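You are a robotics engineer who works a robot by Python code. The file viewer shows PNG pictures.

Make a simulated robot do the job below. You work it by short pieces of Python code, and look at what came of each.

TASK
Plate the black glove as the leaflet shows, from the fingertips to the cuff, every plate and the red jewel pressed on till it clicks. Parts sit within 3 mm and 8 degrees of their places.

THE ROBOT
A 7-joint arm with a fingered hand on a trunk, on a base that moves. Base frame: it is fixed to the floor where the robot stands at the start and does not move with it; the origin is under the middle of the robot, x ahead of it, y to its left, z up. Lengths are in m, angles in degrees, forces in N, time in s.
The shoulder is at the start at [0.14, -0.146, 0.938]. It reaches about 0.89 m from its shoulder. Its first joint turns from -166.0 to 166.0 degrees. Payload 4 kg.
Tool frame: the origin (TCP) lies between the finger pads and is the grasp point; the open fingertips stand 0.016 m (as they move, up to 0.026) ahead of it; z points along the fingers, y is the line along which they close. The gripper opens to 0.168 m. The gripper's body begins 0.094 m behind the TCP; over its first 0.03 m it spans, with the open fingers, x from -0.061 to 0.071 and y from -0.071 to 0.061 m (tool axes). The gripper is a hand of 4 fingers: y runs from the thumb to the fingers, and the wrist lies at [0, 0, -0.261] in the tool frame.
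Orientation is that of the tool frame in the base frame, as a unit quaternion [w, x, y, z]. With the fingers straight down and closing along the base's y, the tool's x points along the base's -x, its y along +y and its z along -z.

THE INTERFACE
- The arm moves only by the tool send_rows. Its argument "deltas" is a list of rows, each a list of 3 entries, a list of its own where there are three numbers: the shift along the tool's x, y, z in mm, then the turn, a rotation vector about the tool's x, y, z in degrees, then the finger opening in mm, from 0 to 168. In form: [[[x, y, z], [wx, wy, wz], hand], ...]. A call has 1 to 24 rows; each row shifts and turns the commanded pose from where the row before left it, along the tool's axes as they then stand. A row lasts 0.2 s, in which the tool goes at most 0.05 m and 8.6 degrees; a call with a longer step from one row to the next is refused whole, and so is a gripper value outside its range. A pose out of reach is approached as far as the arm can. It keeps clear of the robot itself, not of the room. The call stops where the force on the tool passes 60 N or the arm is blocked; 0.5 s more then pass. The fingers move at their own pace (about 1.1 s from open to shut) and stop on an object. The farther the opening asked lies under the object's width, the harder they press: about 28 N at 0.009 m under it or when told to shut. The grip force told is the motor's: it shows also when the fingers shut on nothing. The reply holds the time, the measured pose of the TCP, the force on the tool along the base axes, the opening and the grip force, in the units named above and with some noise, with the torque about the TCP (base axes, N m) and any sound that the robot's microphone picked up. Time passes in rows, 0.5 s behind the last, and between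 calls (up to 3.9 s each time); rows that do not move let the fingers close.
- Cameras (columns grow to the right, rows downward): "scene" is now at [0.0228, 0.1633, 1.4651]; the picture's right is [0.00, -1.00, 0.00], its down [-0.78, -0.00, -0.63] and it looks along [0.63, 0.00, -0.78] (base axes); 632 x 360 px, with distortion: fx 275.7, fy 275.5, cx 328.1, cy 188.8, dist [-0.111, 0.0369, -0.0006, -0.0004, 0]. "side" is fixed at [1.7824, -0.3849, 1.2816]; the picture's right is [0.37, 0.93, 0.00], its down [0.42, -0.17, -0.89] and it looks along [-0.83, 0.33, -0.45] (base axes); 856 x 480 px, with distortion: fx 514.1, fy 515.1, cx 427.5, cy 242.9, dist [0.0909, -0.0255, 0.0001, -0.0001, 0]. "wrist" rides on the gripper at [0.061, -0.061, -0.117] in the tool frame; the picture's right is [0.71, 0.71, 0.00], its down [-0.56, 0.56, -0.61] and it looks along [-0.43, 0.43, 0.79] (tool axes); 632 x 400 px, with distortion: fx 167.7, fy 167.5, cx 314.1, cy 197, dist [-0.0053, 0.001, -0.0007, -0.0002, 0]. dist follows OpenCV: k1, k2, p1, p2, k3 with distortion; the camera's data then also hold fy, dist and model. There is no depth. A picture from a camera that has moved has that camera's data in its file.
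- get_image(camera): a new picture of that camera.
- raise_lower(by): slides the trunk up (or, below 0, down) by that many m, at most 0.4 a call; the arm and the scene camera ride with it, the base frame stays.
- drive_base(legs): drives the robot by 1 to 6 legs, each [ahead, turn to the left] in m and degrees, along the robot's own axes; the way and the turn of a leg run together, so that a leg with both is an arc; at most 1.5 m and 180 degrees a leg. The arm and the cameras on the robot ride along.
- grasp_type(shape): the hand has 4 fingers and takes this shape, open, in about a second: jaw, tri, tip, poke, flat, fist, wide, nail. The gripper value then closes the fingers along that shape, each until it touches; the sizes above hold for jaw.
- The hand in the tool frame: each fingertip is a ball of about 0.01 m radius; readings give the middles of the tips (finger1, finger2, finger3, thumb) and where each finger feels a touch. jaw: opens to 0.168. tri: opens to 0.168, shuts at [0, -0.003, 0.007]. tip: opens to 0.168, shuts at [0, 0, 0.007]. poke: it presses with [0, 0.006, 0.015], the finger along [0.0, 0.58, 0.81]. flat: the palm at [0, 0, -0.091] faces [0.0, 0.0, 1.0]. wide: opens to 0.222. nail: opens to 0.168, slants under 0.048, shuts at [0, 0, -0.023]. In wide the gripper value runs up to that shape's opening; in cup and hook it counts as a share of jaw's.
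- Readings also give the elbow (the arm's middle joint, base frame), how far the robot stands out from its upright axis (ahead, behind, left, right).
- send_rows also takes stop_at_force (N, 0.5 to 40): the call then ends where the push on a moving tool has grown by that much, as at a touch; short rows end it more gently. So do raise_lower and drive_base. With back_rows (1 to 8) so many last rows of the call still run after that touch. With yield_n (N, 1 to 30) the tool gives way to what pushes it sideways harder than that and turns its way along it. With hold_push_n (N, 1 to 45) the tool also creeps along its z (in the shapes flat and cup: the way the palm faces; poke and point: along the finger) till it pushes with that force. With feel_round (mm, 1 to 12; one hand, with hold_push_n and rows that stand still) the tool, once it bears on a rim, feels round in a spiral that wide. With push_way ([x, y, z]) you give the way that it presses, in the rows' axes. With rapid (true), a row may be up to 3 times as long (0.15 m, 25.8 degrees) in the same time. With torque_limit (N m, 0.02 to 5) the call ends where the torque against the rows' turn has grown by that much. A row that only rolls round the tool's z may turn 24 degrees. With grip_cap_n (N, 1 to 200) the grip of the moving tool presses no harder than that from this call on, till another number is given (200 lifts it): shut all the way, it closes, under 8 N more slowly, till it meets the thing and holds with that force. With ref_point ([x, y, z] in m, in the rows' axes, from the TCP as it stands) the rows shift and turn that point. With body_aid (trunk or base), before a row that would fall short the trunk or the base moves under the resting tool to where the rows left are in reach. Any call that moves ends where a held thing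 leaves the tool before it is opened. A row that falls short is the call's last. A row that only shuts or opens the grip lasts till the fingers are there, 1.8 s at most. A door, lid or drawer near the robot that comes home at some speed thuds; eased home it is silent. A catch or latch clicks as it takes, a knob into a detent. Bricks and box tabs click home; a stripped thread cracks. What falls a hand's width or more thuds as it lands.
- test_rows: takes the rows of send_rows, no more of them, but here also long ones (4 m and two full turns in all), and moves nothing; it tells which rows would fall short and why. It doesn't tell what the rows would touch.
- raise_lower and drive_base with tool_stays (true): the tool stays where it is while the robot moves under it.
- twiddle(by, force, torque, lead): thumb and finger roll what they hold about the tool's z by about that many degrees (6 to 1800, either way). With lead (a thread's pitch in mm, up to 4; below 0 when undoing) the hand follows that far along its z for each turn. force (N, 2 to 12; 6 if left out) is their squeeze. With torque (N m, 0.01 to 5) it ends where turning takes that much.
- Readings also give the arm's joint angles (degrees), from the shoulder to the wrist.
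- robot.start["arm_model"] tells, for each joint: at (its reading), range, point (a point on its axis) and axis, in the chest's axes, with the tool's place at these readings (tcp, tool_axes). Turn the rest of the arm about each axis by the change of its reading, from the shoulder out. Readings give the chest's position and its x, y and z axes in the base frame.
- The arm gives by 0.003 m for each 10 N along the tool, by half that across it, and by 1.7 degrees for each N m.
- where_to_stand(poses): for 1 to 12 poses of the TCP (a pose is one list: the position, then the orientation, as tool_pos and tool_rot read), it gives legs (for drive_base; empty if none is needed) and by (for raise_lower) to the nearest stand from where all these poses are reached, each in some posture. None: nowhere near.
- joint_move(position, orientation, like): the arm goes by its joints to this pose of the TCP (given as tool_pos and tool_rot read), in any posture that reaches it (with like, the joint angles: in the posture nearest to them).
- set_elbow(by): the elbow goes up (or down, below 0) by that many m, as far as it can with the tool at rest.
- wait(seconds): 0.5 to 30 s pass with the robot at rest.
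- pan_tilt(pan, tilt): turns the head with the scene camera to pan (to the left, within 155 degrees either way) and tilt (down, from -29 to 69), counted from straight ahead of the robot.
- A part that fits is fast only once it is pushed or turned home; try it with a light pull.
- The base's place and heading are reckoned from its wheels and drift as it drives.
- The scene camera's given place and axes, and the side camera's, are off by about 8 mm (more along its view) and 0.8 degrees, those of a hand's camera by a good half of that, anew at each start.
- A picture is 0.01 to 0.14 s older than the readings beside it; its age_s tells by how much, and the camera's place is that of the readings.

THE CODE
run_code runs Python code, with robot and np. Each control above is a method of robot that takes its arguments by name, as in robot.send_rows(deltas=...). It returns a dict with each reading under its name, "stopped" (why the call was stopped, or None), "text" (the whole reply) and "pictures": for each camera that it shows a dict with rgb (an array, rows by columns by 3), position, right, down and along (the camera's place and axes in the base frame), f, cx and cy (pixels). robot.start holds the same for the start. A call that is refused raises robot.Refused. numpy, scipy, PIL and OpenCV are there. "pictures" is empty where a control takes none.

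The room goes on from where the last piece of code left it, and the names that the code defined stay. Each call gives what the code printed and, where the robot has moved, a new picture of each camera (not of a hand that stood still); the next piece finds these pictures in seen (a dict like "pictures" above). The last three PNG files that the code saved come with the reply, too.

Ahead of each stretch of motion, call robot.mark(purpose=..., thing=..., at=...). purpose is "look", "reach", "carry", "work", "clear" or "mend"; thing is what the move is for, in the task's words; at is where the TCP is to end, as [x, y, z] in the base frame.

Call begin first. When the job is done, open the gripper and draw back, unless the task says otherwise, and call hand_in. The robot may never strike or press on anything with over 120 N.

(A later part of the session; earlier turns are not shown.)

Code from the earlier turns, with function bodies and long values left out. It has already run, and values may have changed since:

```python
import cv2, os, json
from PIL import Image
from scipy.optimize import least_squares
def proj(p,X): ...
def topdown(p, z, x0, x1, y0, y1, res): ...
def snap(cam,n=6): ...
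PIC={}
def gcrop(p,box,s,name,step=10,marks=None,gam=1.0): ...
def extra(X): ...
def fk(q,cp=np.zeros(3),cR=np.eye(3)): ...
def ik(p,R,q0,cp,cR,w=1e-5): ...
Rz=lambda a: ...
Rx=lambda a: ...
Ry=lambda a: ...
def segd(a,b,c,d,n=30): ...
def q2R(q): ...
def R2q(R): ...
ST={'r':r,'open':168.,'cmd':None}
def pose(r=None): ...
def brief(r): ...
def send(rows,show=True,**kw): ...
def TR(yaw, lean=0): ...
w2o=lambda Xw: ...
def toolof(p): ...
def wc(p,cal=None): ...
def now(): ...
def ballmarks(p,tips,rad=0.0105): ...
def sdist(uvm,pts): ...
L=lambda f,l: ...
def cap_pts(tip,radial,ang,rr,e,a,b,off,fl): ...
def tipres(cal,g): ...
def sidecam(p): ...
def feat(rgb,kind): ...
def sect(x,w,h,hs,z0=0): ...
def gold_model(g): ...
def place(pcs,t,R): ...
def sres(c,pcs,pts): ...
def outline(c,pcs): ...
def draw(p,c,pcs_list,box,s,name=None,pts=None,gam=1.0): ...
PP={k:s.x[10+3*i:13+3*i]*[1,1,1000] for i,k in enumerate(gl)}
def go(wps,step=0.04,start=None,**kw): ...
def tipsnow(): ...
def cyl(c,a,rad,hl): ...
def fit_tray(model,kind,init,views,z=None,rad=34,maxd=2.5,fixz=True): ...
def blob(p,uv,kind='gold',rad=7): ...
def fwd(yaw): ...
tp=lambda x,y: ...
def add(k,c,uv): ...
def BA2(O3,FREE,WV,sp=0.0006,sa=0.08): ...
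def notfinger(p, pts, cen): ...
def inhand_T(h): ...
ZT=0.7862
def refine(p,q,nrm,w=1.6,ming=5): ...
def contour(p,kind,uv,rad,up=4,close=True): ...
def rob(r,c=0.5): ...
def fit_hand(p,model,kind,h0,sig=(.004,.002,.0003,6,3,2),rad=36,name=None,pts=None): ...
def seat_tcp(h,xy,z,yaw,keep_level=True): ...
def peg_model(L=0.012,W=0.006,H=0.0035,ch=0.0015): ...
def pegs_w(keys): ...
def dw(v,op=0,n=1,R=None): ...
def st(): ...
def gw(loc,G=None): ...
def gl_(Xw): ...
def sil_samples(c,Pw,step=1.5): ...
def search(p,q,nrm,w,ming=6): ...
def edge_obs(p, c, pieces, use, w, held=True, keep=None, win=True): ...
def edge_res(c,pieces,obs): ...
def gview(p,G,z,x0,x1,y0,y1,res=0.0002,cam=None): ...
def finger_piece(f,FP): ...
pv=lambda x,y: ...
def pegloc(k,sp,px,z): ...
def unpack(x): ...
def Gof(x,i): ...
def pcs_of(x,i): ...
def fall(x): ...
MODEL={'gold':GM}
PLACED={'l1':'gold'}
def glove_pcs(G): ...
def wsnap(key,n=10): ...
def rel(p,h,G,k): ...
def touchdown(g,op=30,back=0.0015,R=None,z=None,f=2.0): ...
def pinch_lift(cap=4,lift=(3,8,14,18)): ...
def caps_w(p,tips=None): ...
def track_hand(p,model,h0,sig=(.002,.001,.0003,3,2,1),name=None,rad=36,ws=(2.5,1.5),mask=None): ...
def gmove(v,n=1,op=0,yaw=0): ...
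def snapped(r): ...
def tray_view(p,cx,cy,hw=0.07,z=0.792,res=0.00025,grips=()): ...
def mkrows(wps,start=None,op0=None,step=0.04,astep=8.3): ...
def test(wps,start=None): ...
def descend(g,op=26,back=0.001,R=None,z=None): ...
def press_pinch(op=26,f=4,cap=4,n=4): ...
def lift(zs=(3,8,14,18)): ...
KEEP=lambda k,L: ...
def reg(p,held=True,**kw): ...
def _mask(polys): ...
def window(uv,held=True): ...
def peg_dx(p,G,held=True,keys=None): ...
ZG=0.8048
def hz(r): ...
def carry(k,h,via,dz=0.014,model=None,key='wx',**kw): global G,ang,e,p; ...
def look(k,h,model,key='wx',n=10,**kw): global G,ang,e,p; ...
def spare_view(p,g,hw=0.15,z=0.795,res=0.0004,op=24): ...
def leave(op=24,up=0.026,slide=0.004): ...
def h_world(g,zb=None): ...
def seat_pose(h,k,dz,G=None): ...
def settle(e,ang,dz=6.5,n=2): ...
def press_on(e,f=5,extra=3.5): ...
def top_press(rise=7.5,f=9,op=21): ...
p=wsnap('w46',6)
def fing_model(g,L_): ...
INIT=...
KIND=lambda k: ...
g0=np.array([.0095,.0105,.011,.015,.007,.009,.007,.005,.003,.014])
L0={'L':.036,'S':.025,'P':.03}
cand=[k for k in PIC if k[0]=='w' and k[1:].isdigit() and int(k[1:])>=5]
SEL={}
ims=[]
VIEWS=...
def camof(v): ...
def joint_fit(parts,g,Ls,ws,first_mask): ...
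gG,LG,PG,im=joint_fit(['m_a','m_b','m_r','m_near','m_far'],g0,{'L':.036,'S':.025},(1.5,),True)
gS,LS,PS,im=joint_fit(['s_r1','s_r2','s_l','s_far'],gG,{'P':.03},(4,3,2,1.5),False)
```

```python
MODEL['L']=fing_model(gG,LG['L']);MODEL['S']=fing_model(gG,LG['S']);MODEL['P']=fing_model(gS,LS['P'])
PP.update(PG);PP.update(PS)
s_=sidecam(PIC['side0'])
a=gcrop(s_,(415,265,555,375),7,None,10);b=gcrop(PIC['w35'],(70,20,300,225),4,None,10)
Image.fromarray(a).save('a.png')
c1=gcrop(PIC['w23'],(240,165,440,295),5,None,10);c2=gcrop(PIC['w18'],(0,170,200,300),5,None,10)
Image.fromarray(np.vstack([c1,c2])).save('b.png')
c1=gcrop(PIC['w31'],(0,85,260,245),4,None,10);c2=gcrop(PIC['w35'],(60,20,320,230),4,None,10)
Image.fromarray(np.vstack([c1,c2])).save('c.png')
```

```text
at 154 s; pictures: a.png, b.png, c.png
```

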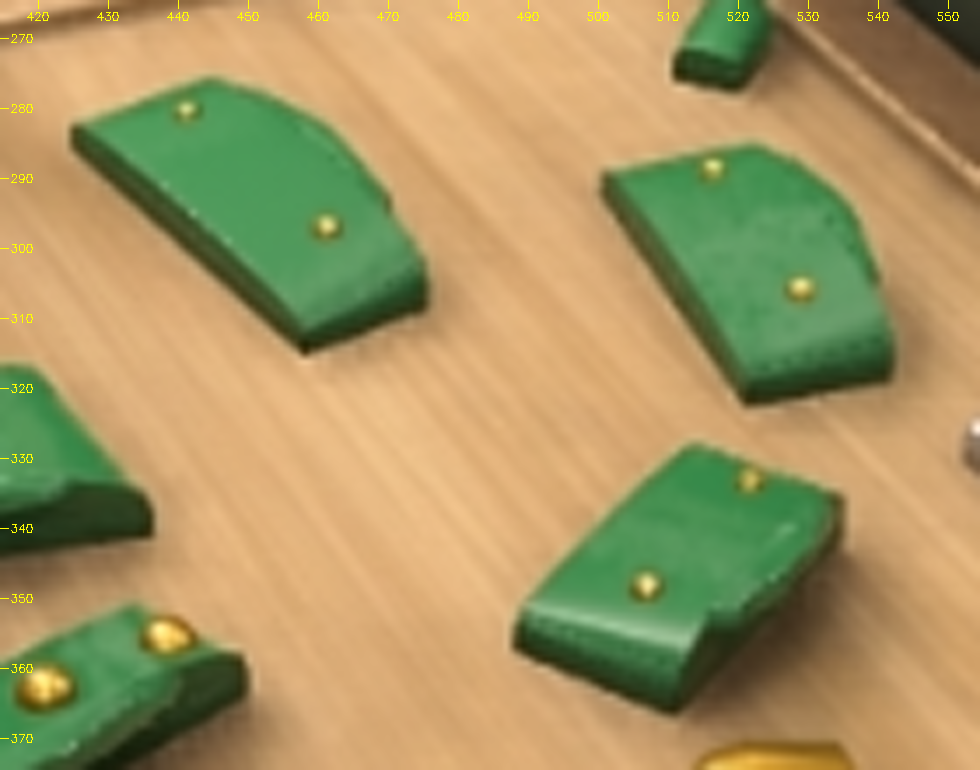

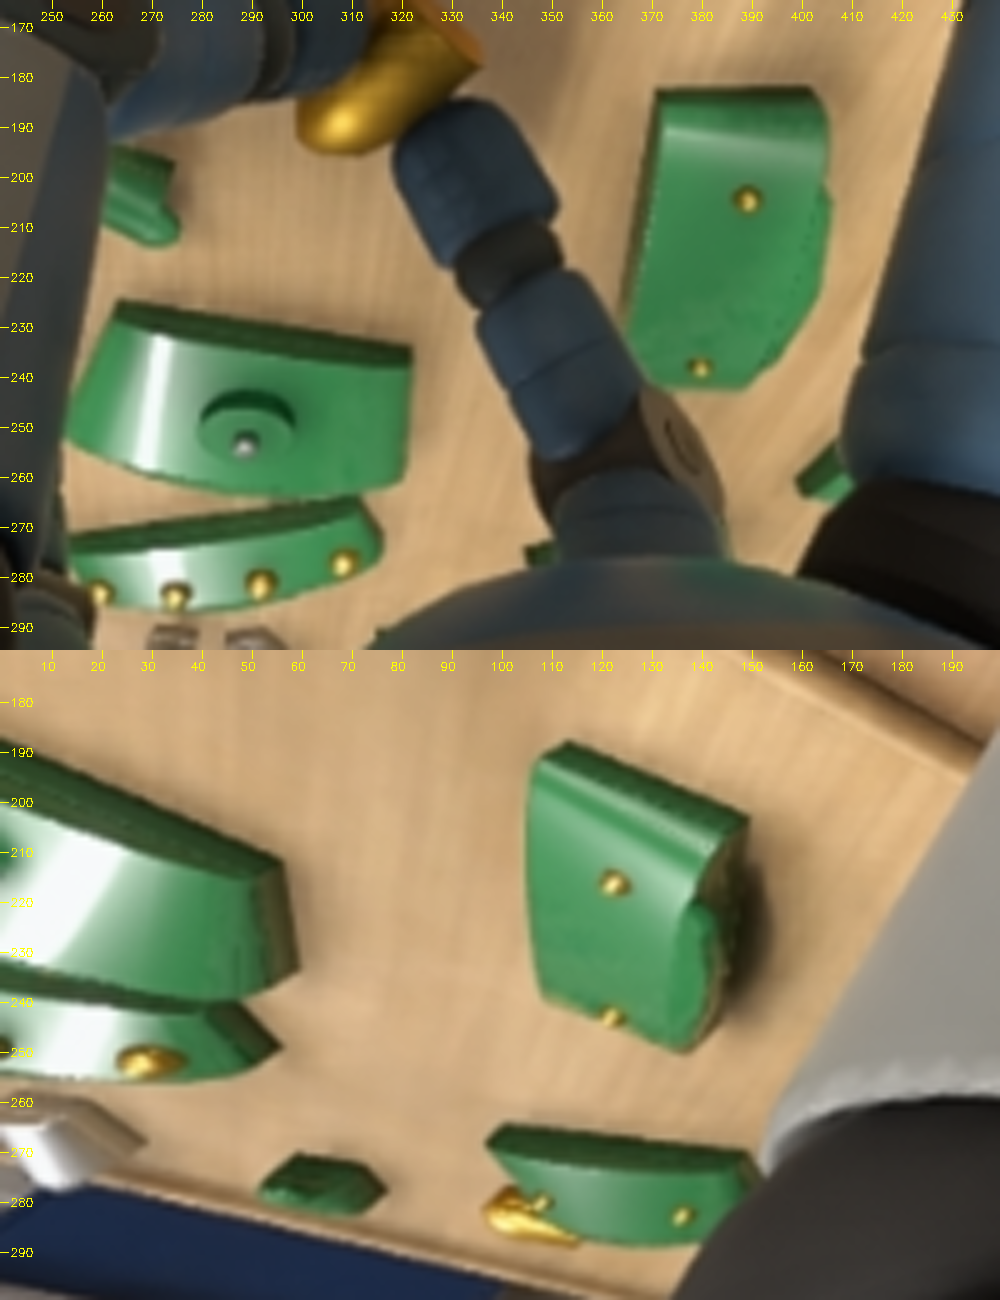

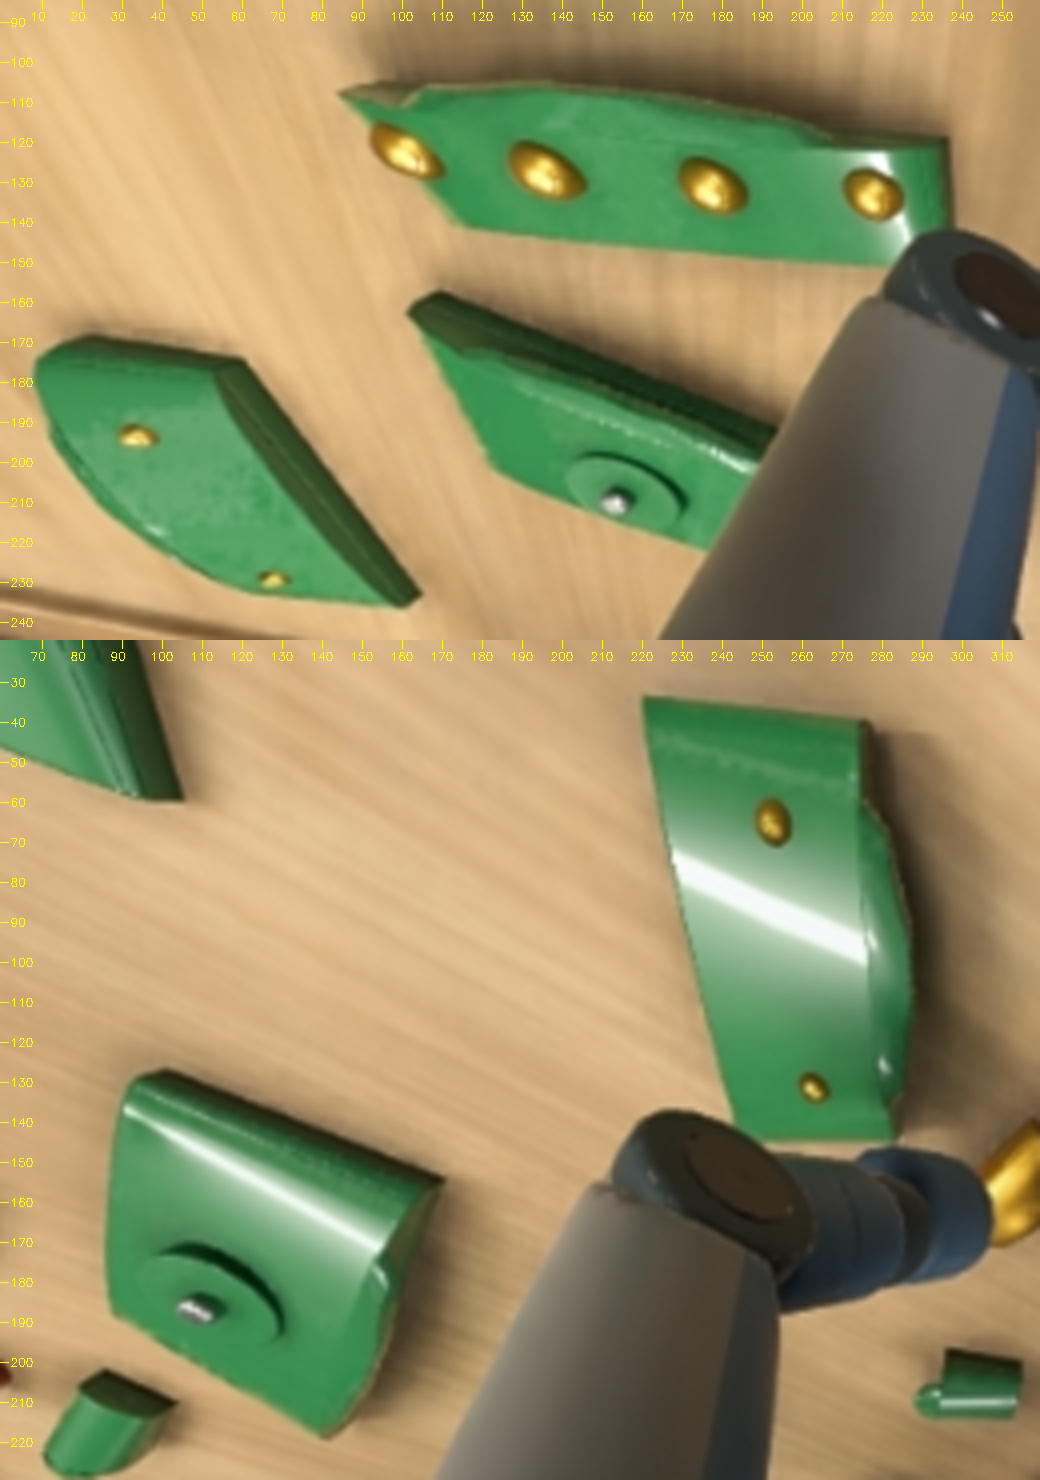

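```python
import inspect
import types
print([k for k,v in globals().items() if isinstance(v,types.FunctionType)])
print(list(PIC.keys()))
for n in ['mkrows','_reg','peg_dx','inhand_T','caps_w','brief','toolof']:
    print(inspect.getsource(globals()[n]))
for c in ['scene','side','wrist']:
    q=snap(c,4); Image.fromarray(cv2.resize(q['rgb'],None,fx=1.6,fy=1.6,interpolation=cv2.INTER_CUBIC)).save(c+'.png')
print(q['r'])
```

```text
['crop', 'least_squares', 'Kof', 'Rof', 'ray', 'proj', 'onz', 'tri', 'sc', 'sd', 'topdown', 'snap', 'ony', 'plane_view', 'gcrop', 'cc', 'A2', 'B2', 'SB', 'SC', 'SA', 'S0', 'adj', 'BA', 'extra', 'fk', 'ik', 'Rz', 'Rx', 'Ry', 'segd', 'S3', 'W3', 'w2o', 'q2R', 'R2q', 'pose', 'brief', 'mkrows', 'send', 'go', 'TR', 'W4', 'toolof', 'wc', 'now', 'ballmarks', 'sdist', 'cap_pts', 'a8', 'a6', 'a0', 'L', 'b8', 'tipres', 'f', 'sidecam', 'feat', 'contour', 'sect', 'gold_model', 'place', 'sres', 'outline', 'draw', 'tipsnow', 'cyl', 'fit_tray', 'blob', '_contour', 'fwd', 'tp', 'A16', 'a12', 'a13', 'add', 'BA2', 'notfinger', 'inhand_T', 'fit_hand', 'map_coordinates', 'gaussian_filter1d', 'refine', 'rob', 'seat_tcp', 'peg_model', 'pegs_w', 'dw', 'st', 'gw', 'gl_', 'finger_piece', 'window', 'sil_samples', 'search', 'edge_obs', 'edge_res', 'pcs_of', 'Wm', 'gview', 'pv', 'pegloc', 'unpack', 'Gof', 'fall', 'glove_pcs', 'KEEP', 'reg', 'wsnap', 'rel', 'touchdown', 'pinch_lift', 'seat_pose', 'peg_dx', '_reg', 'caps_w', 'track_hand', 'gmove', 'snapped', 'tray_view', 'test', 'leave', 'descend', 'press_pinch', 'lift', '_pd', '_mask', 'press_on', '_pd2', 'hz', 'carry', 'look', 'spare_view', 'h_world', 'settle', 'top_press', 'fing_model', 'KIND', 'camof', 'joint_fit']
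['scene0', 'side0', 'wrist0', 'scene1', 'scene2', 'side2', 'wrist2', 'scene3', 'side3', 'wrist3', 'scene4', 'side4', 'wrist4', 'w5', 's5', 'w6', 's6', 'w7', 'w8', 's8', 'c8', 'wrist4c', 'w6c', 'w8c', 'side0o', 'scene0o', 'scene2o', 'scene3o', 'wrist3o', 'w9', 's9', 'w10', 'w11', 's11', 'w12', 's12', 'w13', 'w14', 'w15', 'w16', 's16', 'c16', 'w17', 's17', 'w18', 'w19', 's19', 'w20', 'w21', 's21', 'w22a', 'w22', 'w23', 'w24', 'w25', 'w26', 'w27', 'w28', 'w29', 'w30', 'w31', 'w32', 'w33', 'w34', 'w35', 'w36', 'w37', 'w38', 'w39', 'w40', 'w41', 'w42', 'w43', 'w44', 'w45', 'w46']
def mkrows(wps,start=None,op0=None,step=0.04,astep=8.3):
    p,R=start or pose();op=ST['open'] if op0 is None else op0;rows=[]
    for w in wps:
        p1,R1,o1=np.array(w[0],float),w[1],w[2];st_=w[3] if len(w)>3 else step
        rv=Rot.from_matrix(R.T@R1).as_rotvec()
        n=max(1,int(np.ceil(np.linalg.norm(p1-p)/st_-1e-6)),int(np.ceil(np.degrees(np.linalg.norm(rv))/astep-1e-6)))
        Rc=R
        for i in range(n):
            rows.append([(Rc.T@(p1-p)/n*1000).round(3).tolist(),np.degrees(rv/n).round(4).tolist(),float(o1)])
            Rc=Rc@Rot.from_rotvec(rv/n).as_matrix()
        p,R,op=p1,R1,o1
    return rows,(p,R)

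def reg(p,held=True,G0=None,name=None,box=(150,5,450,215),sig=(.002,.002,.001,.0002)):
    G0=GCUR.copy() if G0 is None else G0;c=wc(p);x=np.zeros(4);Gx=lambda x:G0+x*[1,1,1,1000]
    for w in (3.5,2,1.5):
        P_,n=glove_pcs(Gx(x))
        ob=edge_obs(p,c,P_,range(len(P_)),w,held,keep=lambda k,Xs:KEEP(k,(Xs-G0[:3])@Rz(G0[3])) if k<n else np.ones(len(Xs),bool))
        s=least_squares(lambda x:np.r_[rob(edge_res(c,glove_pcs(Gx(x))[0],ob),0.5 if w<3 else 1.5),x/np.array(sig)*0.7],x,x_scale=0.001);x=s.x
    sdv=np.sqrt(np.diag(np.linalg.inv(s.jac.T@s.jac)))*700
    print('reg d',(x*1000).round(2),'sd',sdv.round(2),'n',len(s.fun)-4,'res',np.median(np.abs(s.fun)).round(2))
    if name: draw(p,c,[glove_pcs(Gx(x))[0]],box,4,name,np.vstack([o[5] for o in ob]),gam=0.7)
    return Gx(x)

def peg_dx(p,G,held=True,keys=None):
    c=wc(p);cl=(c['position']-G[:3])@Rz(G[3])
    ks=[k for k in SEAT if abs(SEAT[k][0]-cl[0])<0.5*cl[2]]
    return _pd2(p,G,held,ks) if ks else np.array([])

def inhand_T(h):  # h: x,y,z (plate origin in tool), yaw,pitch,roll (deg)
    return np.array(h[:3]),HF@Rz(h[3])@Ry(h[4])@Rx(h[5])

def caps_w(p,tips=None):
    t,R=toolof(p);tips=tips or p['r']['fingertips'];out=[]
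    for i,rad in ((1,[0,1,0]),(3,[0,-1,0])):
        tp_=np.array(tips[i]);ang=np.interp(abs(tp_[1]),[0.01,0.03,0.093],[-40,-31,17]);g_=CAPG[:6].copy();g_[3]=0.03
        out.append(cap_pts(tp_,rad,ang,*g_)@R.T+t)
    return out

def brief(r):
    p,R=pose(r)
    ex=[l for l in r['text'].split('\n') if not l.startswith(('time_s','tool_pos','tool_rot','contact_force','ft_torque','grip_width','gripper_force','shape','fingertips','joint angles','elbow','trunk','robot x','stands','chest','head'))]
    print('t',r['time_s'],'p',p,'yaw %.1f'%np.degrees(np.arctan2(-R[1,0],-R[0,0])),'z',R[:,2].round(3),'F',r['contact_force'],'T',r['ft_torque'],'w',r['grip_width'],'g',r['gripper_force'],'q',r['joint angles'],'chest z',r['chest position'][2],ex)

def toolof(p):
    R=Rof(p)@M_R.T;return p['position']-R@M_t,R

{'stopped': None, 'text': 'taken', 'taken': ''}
at 154 s; pictures: scene.png, side.png, wrist.png
```

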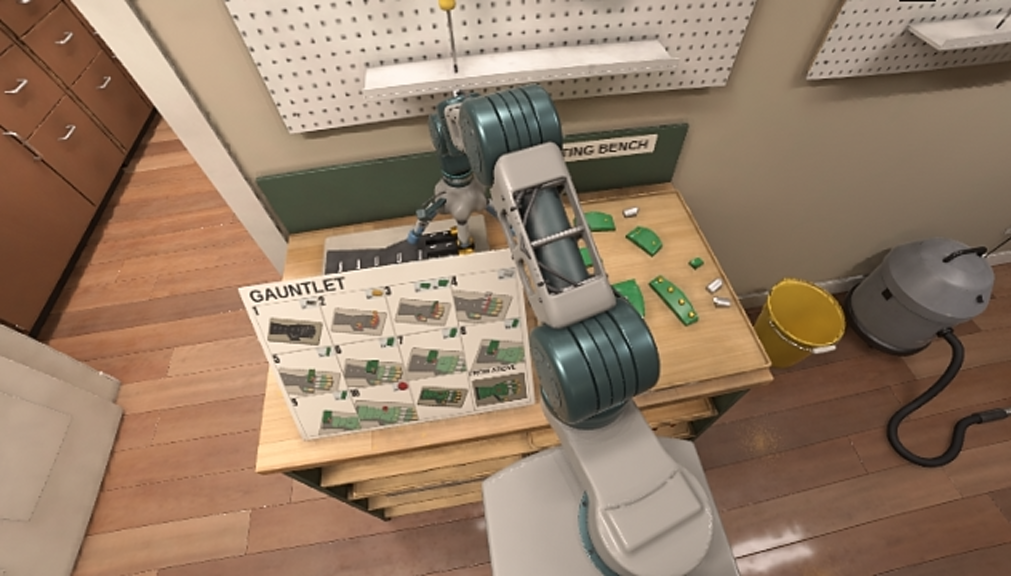

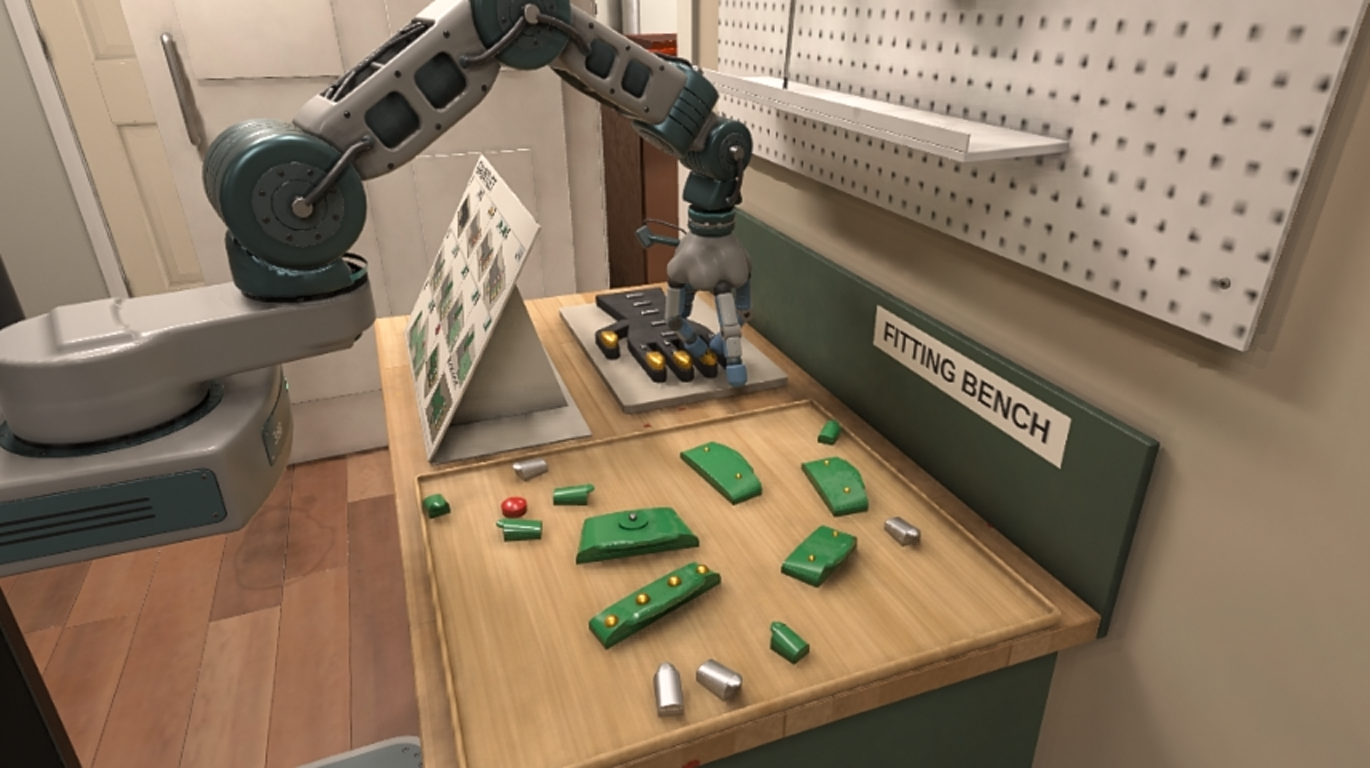

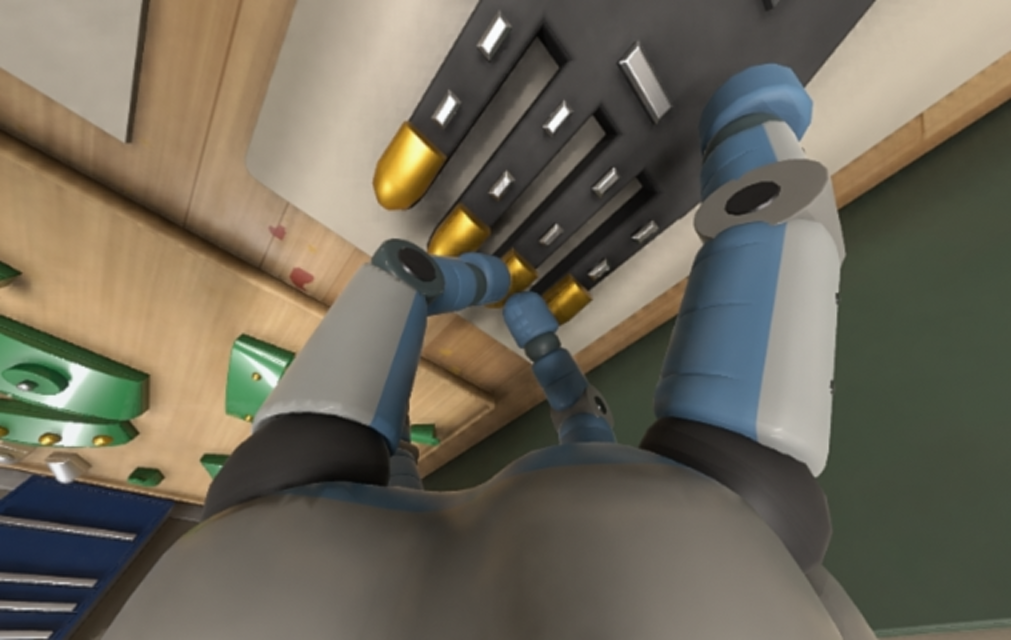

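```python
print(ST['r']['joint angles'])
g=PP['m_r'];p0=st()
for yw in (g[2],g[2]-360):
    wps=[(p0+[0,0,0.02],ST['R'],24),([1.07,-0.06,0.865],TR(-5+(yw+5)*0.3),24),([1.25,-0.10,0.862],TR(-5+(yw+5)*0.7),24),([g[0],g[1],0.835],TR(yw),24),([g[0],g[1],ZG],TR(yw),24)]
    rows,_=mkrows(wps,start=now(),step=0.2,astep=40);r=robot.test_rows(deltas=rows);print(r['text'])
```

```text
[-15.5, 1.7, 50.3, 77.8, -4.6, 51.2, 19.5]
would fall short: row 8, 9 (row 8: joint 4, 7 at its end (1 is at the shoulder); short by 0.034 m and 16.0 degrees; another posture of the arm reaches the last pose; with body_aid the robot looks for a place from which the rows are in reach)
fingertips at the last pose, as now bent (base frame): [[1.48, -0.081, 0.805], [1.383, -0.128, 0.8], [1.278, -0.152, 0.805], [1.375, -0.106, 0.8]]
every row is in reach
fingertips at the last pose, as now bent (base frame): [[1.48, -0.081, 0.805], [1.383, -0.128, 0.8], [1.278, -0.152, 0.805], [1.375, -0.106, 0.8]]
at 154 s; pictures: scene, wrist, side
```

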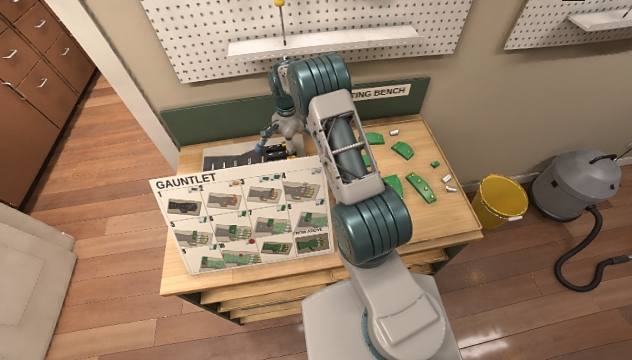

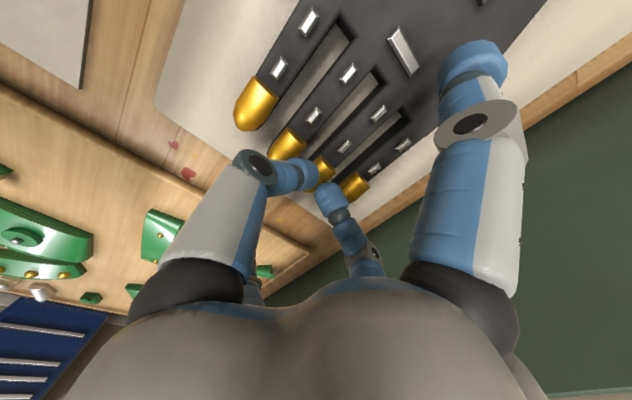

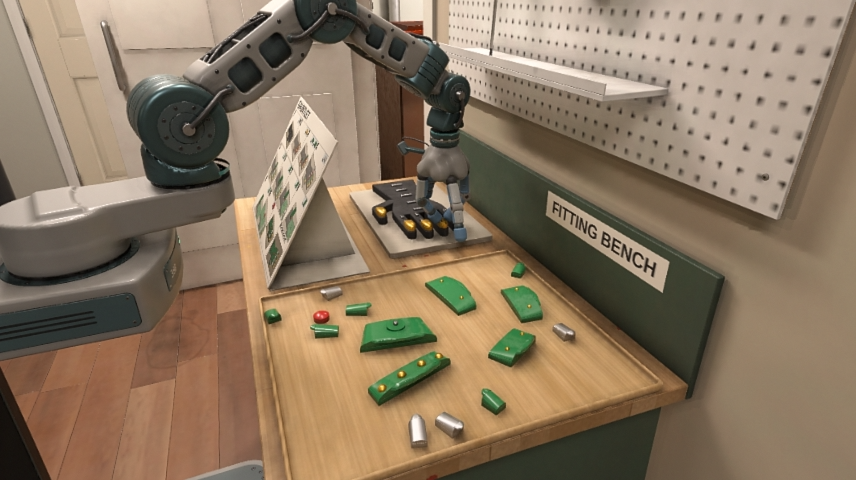

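```python
PIC['s47']=snap('side',10);cS=sidecam(PIC['s47'])
x0,x1,y0,y1,res=0.92,1.52,-0.42,0.22,0.0005
im=np.ascontiguousarray(topdown(cS,0.797,x0,x1,y0,y1,res))
P2=lambda q:(int((q[0]-x0)/res),int((y1-q[1])/res))
cols=[(255,0,0),(0,255,255),(255,0,255),(255,255,0),(0,0,255),(255,255,255),(0,0,0),(255,128,0),(128,0,255)]
for (k,g),col in zip(PP.items(),cols):
    for dd in (-0.124,-0.107,0.107,0.124):
        cv2.circle(im,P2(np.r_[g[:2],0]+dd*fwd(g[2])),int(0.0115/res),col,2)
    for s_ in (-1,1): cv2.circle(im,P2(np.r_[g[:2],0]+s_*0.024*fwd(g[2]+90)),int(0.0115/res),col,1)
    cv2.line(im,P2(np.r_[g[:2],0]-0.107*fwd(g[2])),P2(np.r_[g[:2],0]+0.107*fwd(g[2])),col,1);cv2.putText(im,k,P2(g[:2]+[0.01,0.01]),0,0.5,col,1)
Image.fromarray(im).save('a.png');print(PP)
```

```text
{'g_r': array([ 1.3499, -0.2672, 86.0726]), 'g_fr': array([  1.3095,  -0.349 , 161.2444]), 'g_mid': array([   1.3555,   -0.053 , -103.9587]), 'g_far': array([  1.3944,   0.0257, 185.744 ]), 'g_l': array([  1.0361,  -0.1506, -42.9398]), 'm_a': array([ 1.0974, -0.2177, 66.1661]), 'm_b': array([   1.1356,   -0.2782, -109.0817]), 'm_r': array([  1.3786,  -0.116 , 199.4373]), 'm_near': array([ 1.0561, -0.3496,  7.008 ]), 'm_far': array([  1.0974,   0.1001, 129.3523]), 's_r1': array([ 1.3867, -0.1842, 22.8765]), 's_r2': array([  1.386 ,  -0.2255, 163.1707]), 's_l': array([  1.027 ,  -0.2426, -74.4378]), 's_far': array([1.2884, 0.0634, 0.5159])}
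at 154 s; pictures: a.png
```

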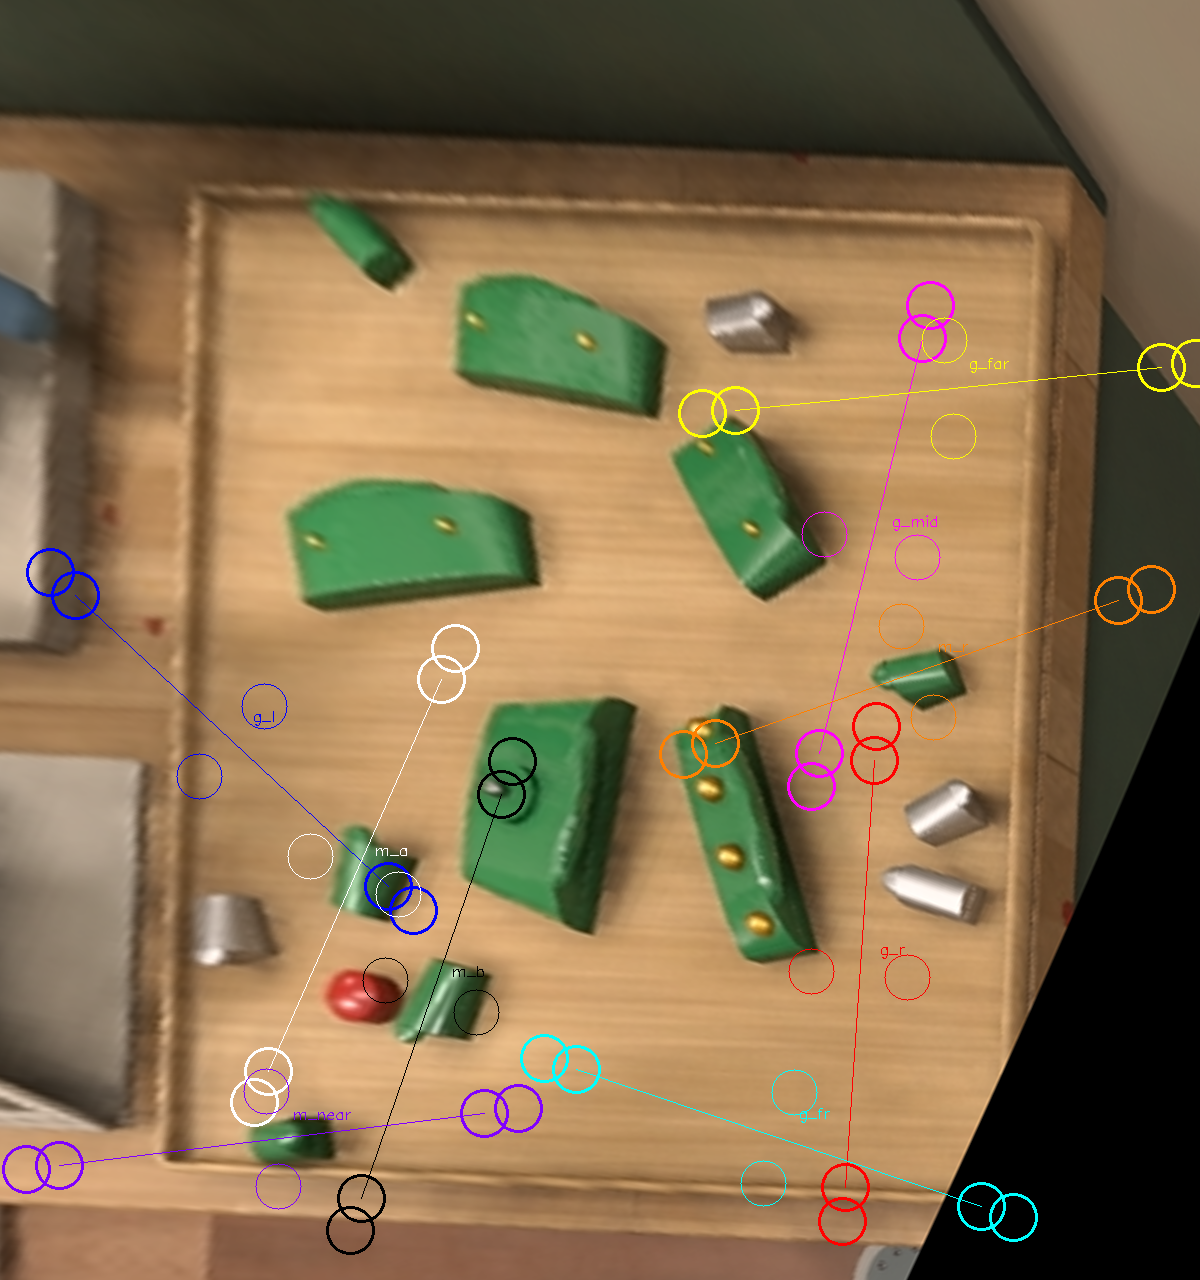

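```python
BIG={'kn':(1.29,-0.195),'bk':(1.195,-0.185),'c1':(1.295,-0.03),'c2':(1.2,0.05),'c3':(1.125,-0.045)}
def camk(v):
    return sidecam(PIC[v]) if v[0]=='s' else wc(PIC[v])
cand=[k for k in PIC if k[0]=='w' and k[1].isdigit() and k[-1].isdigit() and int(k[1:])>=9]
for b,xy in BIG.items():
    L_=[]
    for v in cand:
        c=camk(v);X=np.array([[xy[0]+dx,xy[1]+dy,0.795] for dx in(-.03,0,.03) for dy in (-.04,0,.04)])
        if ((X-c['position'])@np.array(c['along'])).min()<0.03: continue
        uv=proj(c,X);ok=window(uv,False).mean()
        if ok>0.6: L_.append((v,round(ok,2),np.round(c['position']-X[4],2).tolist()))
    print(b,L_)
```

```text
kn [('w9', np.float64(0.78), [0.11, -0.13, 0.12]), ('w10', np.float64(0.78), [0.11, -0.13, 0.12]), ('w11', np.float64(0.67), [0.11, -0.13, 0.15]), ('w16', np.float64(1.0), [-0.43, 0.15, 0.19]), ('w21', np.float64(1.0), [-0.42, 0.14, 0.18]), ('w22', np.float64(0.78), [-0.33, 0.04, 0.17]), ('w23', np.float64(0.78), [-0.33, 0.04, 0.16]), ('w24', np.float64(1.0), [-0.46, 0.14, 0.16]), ('w25', np.float64(1.0), [-0.46, 0.14, 0.15]), ('w26', np.float64(1.0), [0.09, -0.12, 0.15]), ('w27', np.float64(1.0), [0.09, -0.12, 0.14]), ('w28', np.float64(1.0), [0.09, -0.12, 0.14]), ('w29', np.float64(0.78), [0.09, -0.11, 0.14]), ('w30', np.float64(0.78), [0.09, -0.11, 0.15]), ('w31', np.float64(0.78), [0.09, -0.11, 0.16]), ('w32', np.float64(0.67), [-0.55, 0.08, 0.17]), ('w33', np.float64(0.67), [-0.57, 0.08, 0.16]), ('w34', np.float64(1.0), [-0.57, 0.08, 0.15]), ('w37', np.float64(1.0), [-0.47, 0.11, 0.17]), ('w38', np.float64(1.0), [-0.47, 0.11, 0.15]), ('w39', np.float64(1.0), [-0.47, 0.11, 0.15]), ('w42', np.float64(0.67), [-0.45, 0.18, 0.17]), ('w43', np.float64(0.67), [-0.45, 0.18, 0.16]), ('w44', np.float64(0.67), [-0.45, 0.18, 0.16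]), ('w45', np.float64(0.67), [-0.45, 0.18, 0.15]), ('w46', np.float64(0.67), [-0.45, 0.18, 0.16])]
bk [('w12', np.float64(0.67), [0.1, -0.09, 0.19]), ('w13', np.float64(0.67), [0.07, -0.13, 0.15]), ('w14', np.float64(0.78), [0.07, -0.13, 0.12]), ('w15', np.float64(0.67), [0.07, -0.13, 0.15]), ('w16', np.float64(1.0), [-0.33, 0.14, 0.19]), ('w21', np.float64(1.0), [-0.32, 0.13, 0.18]), ('w22', np.float64(0.89), [-0.24, 0.03, 0.17]), ('w23', np.float64(0.89), [-0.24, 0.03, 0.16]), ('w24', np.float64(1.0), [-0.37, 0.13, 0.16]), ('w25', np.float64(1.0), [-0.36, 0.13, 0.15]), ('w26', np.float64(0.78), [0.18, -0.13, 0.15]), ('w27', np.float64(0.78), [0.18, -0.13, 0.14]), ('w28', np.float64(0.78), [0.18, -0.13, 0.14]), ('w29', np.float64(0.67), [0.19, -0.12, 0.14]), ('w30', np.float64(0.67), [0.19, -0.12, 0.15]), ('w32', np.float64(0.67), [-0.45, 0.07, 0.17]), ('w33', np.float64(0.67), [-0.47, 0.07, 0.16]), ('w34', np.float64(0.67), [-0.47, 0.07, 0.15]), ('w35', np.float64(1.0), [0.12, 0.2, 0.16]), ('w36', np.float64(1.0), [0.12, 0.2, 0.16]), ('w37', np.float64(1.0), [-0.37, 0.1, 0.17]), ('w38', np.float64(1.0), [-0.38, 0.1, 0.15]), ('w39', np.float64(1.0), [-0.38, 0.1, 0.15]), ('w42', np.float64(0.67), [-0.36, 0.17, 0.17]), ('w43', np.float64(0.67), [-0.36, 0.17, 0.16]), ('w44', np.float64(0.67), [-0.36, 0.17, 0.16]), ('w45', np.float64(0.67), [-0.36, 0.17, 0.15]), ('w46', np.float64(0.67), [-0.36, 0.17, 0.16])]
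c1 [('w17', np.float64(0.67), [-0.47, 0.05, 0.16]), ('w18', np.float64(0.67), [-0.47, 0.05, 0.15]), ('w19', np.float64(0.67), [-0.47, 0.05, 0.15]), ('w20', np.float64(0.67), [-0.48, 0.05, 0.15]), ('w35', np.float64(0.78), [0.02, 0.04, 0.16]), ('w36', np.float64(0.78), [0.02, 0.04, 0.16]), ('w40', np.float64(0.89), [0.15, 0.12, 0.15]), ('w41', np.float64(0.89), [0.14, 0.12, 0.16])]
c2 [('w12', np.float64(1.0), [0.1, -0.33, 0.19])]
c3 [('w13', np.float64(0.67), [0.14, -0.27, 0.15]), ('w15', np.float64(0.78), [0.14, -0.27, 0.15]), ('w17', np.float64(0.67), [-0.3, 0.06, 0.16]), ('w18', np.float64(0.67), [-0.3, 0.06, 0.15]), ('w19', np.float64(0.67), [-0.3, 0.06, 0.15]), ('w20', np.float64(0.67), [-0.31, 0.06, 0.15]), ('w31', np.float64(0.89), [0.26, -0.26, 0.16])]
at 154 s; pictures: none, as the robot has not moved
```

```python
def tiles(b,views,half=0.075,S=440,z=0.797,pcs=None):
    out=[]
    for v in views:
        c=camk(v);X=np.r_[BIG[b],z];u=proj(c,X)[0];d=np.linalg.norm(c['position']-X);h=int(np.clip(half/d*c['f']*1.25,28,110));s=S/(2*h)
        M=np.array([[s,0,S/2-s*u[0]],[0,s,S/2-s*u[1]]]);im=cv2.warpAffine(c['rgb'],M,(S,S),flags=cv2.INTER_CUBIC)
        im=(255*(im/255.)**0.8).astype(np.uint8)
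        if pcs is not None:
            for hh in outline(c,pcs): cv2.polylines(im,[np.round((hh@M[:,:2].T+M[:,2])*8).astype(np.int32)],True,(255,0,255),1,cv2.LINE_AA,3)
        cv2.putText(im,b+' '+v,(5,18),0,0.6,(255,255,0),1);out.append(im)
    return np.hstack(out)
Image.fromarray(np.vstack([tiles('kn',['s47','w27','w31','w23']),tiles('bk',['s47','w14','w36','w23'])])).save('a.png')
Image.fromarray(np.vstack([tiles('c1',['s47','w36','w41','w18']),tiles('c2',['s47','w12','w41','w18']),tiles('c3',['s47','w13','w31','w18'])])).save('b.png')
```

```text
at 154 s; pictures: a.png, b.png
```

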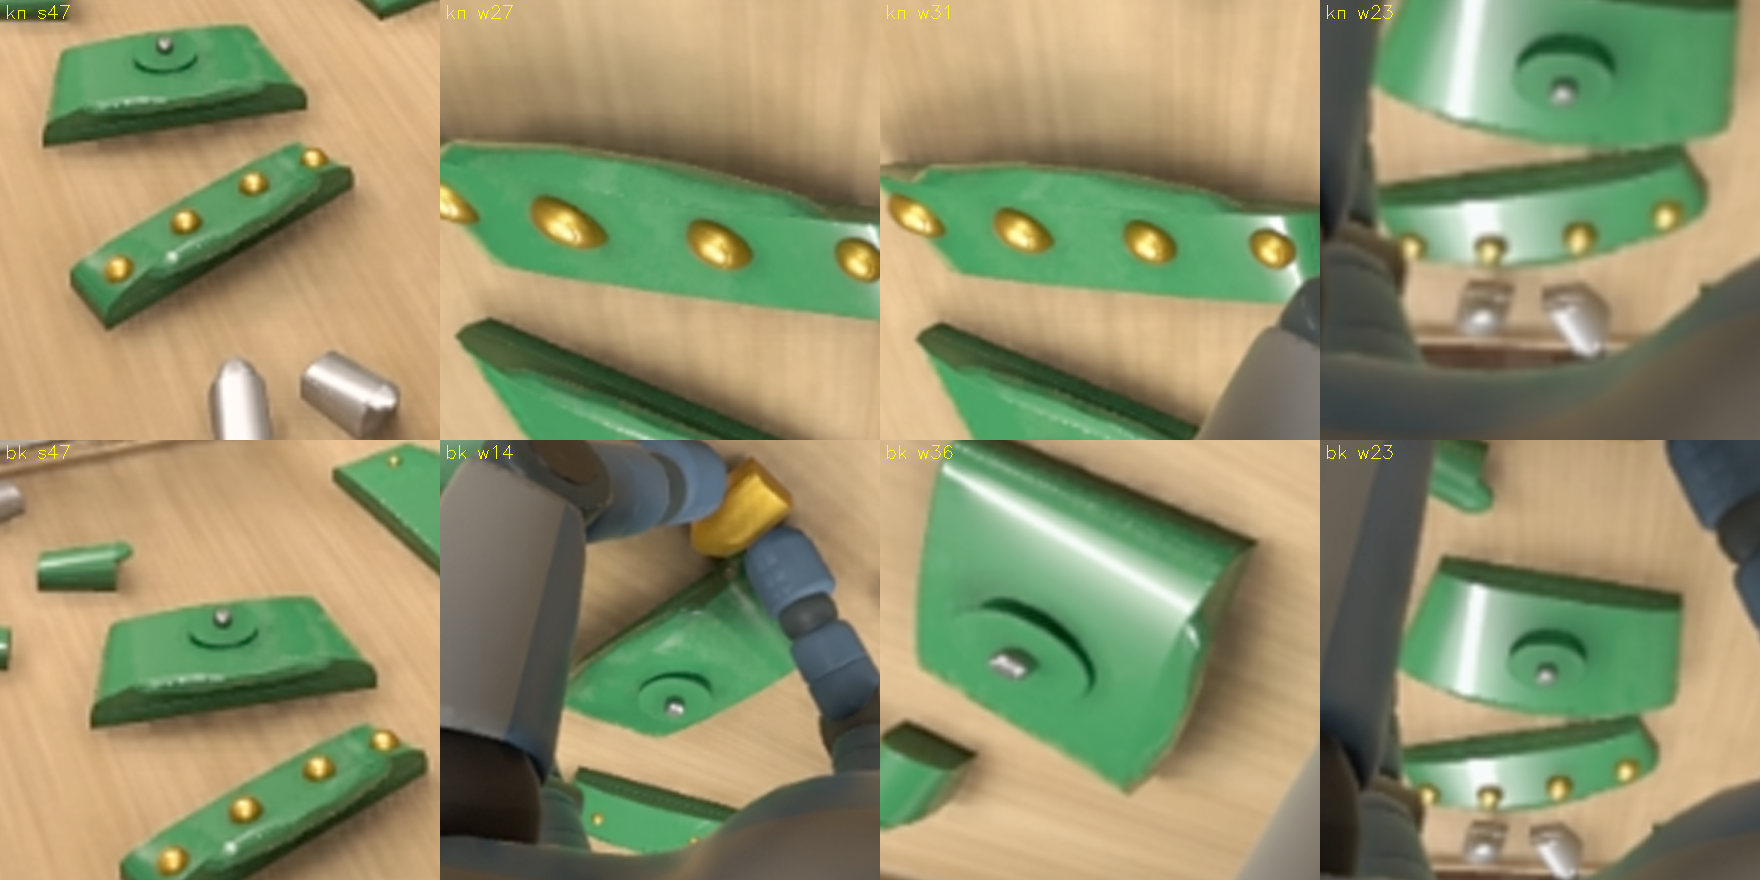

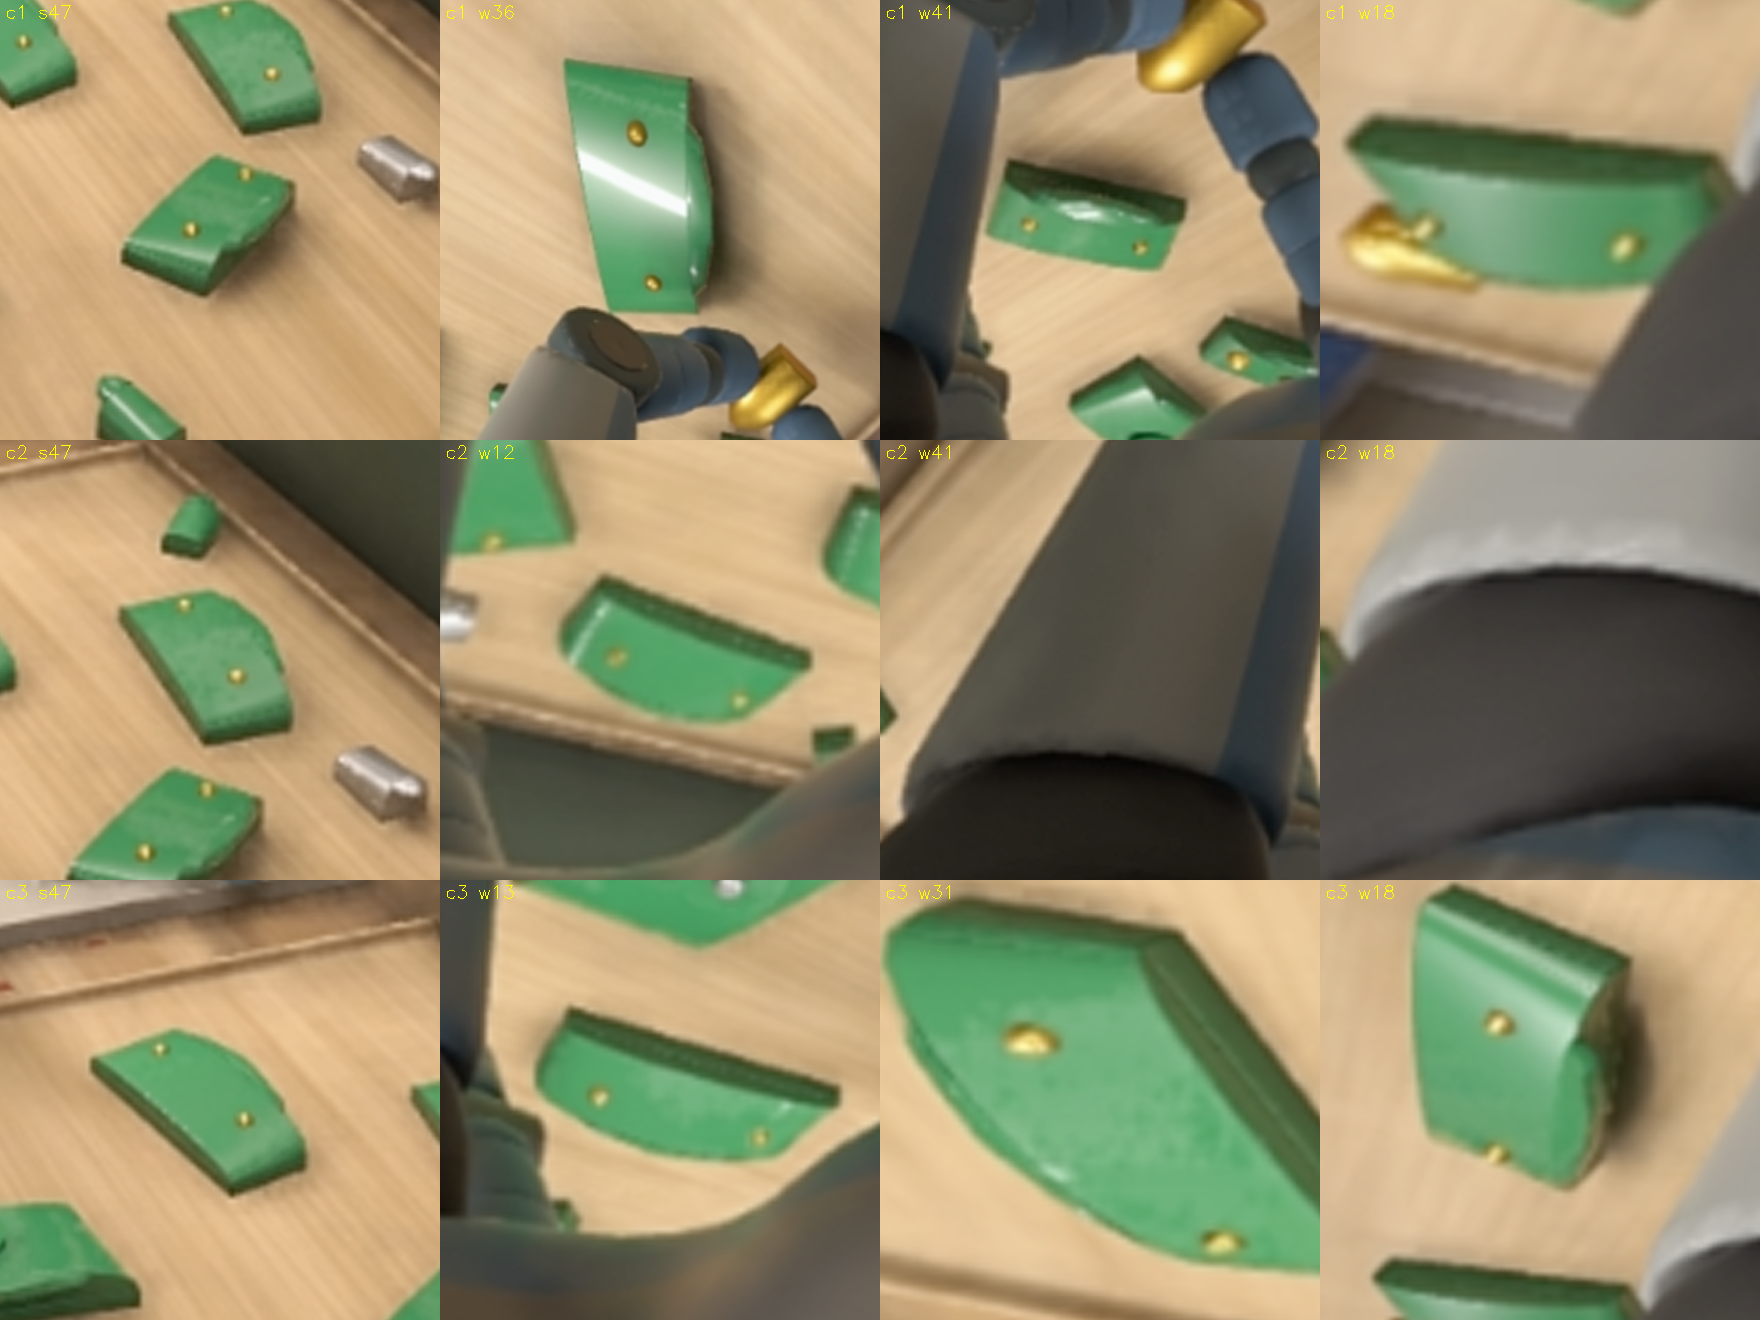

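```python
BV={'kn':['s47','w27','w31','w23','w9'],'bk':['s47','w14','w36','w23','w13'],'c1':['s47','w36','w41','w18','w12'],'c2':['s47','w12','w13','w31','w16'],'c3':['s47','w13','w31','w18','w12']}
B0={'kn':[1.292,-0.195,17, 28,62,65,12,18,5,7,7,45,3,15],'bk':[1.19,-0.18,-10, 58,42,58,13,19,5,7,7,40,3,16],
    'c1':[1.297,-0.033,33, 36,42,38,12,19,5,7,7,28,3,16],'c2':[1.2,0.045,80, 38,50,46,12,19,5,7,7,33,3,16],'c3':[1.128,-0.055,95, 38,58,54,12,19,5,7,7,38,3,16]}
def bigm(q): return fing_model(np.array(q[1:11])/1000,q[0]/1000)
def bigw(x,d=(0,0)): return place(bigm(x[3:]),np.r_[x[0]+d[0],x[1]+d[1],ZT],Rz(x[2]))
for i,grp in enumerate((['kn','bk'],['c1','c2','c3'])):
    Image.fromarray(np.vstack([tiles(b,BV[b],S=360,pcs=bigw(B0[b])) for b in grp])).save('ab'[i]+'.png')
```

```text
at 154 s; pictures: a.png, b.png
```

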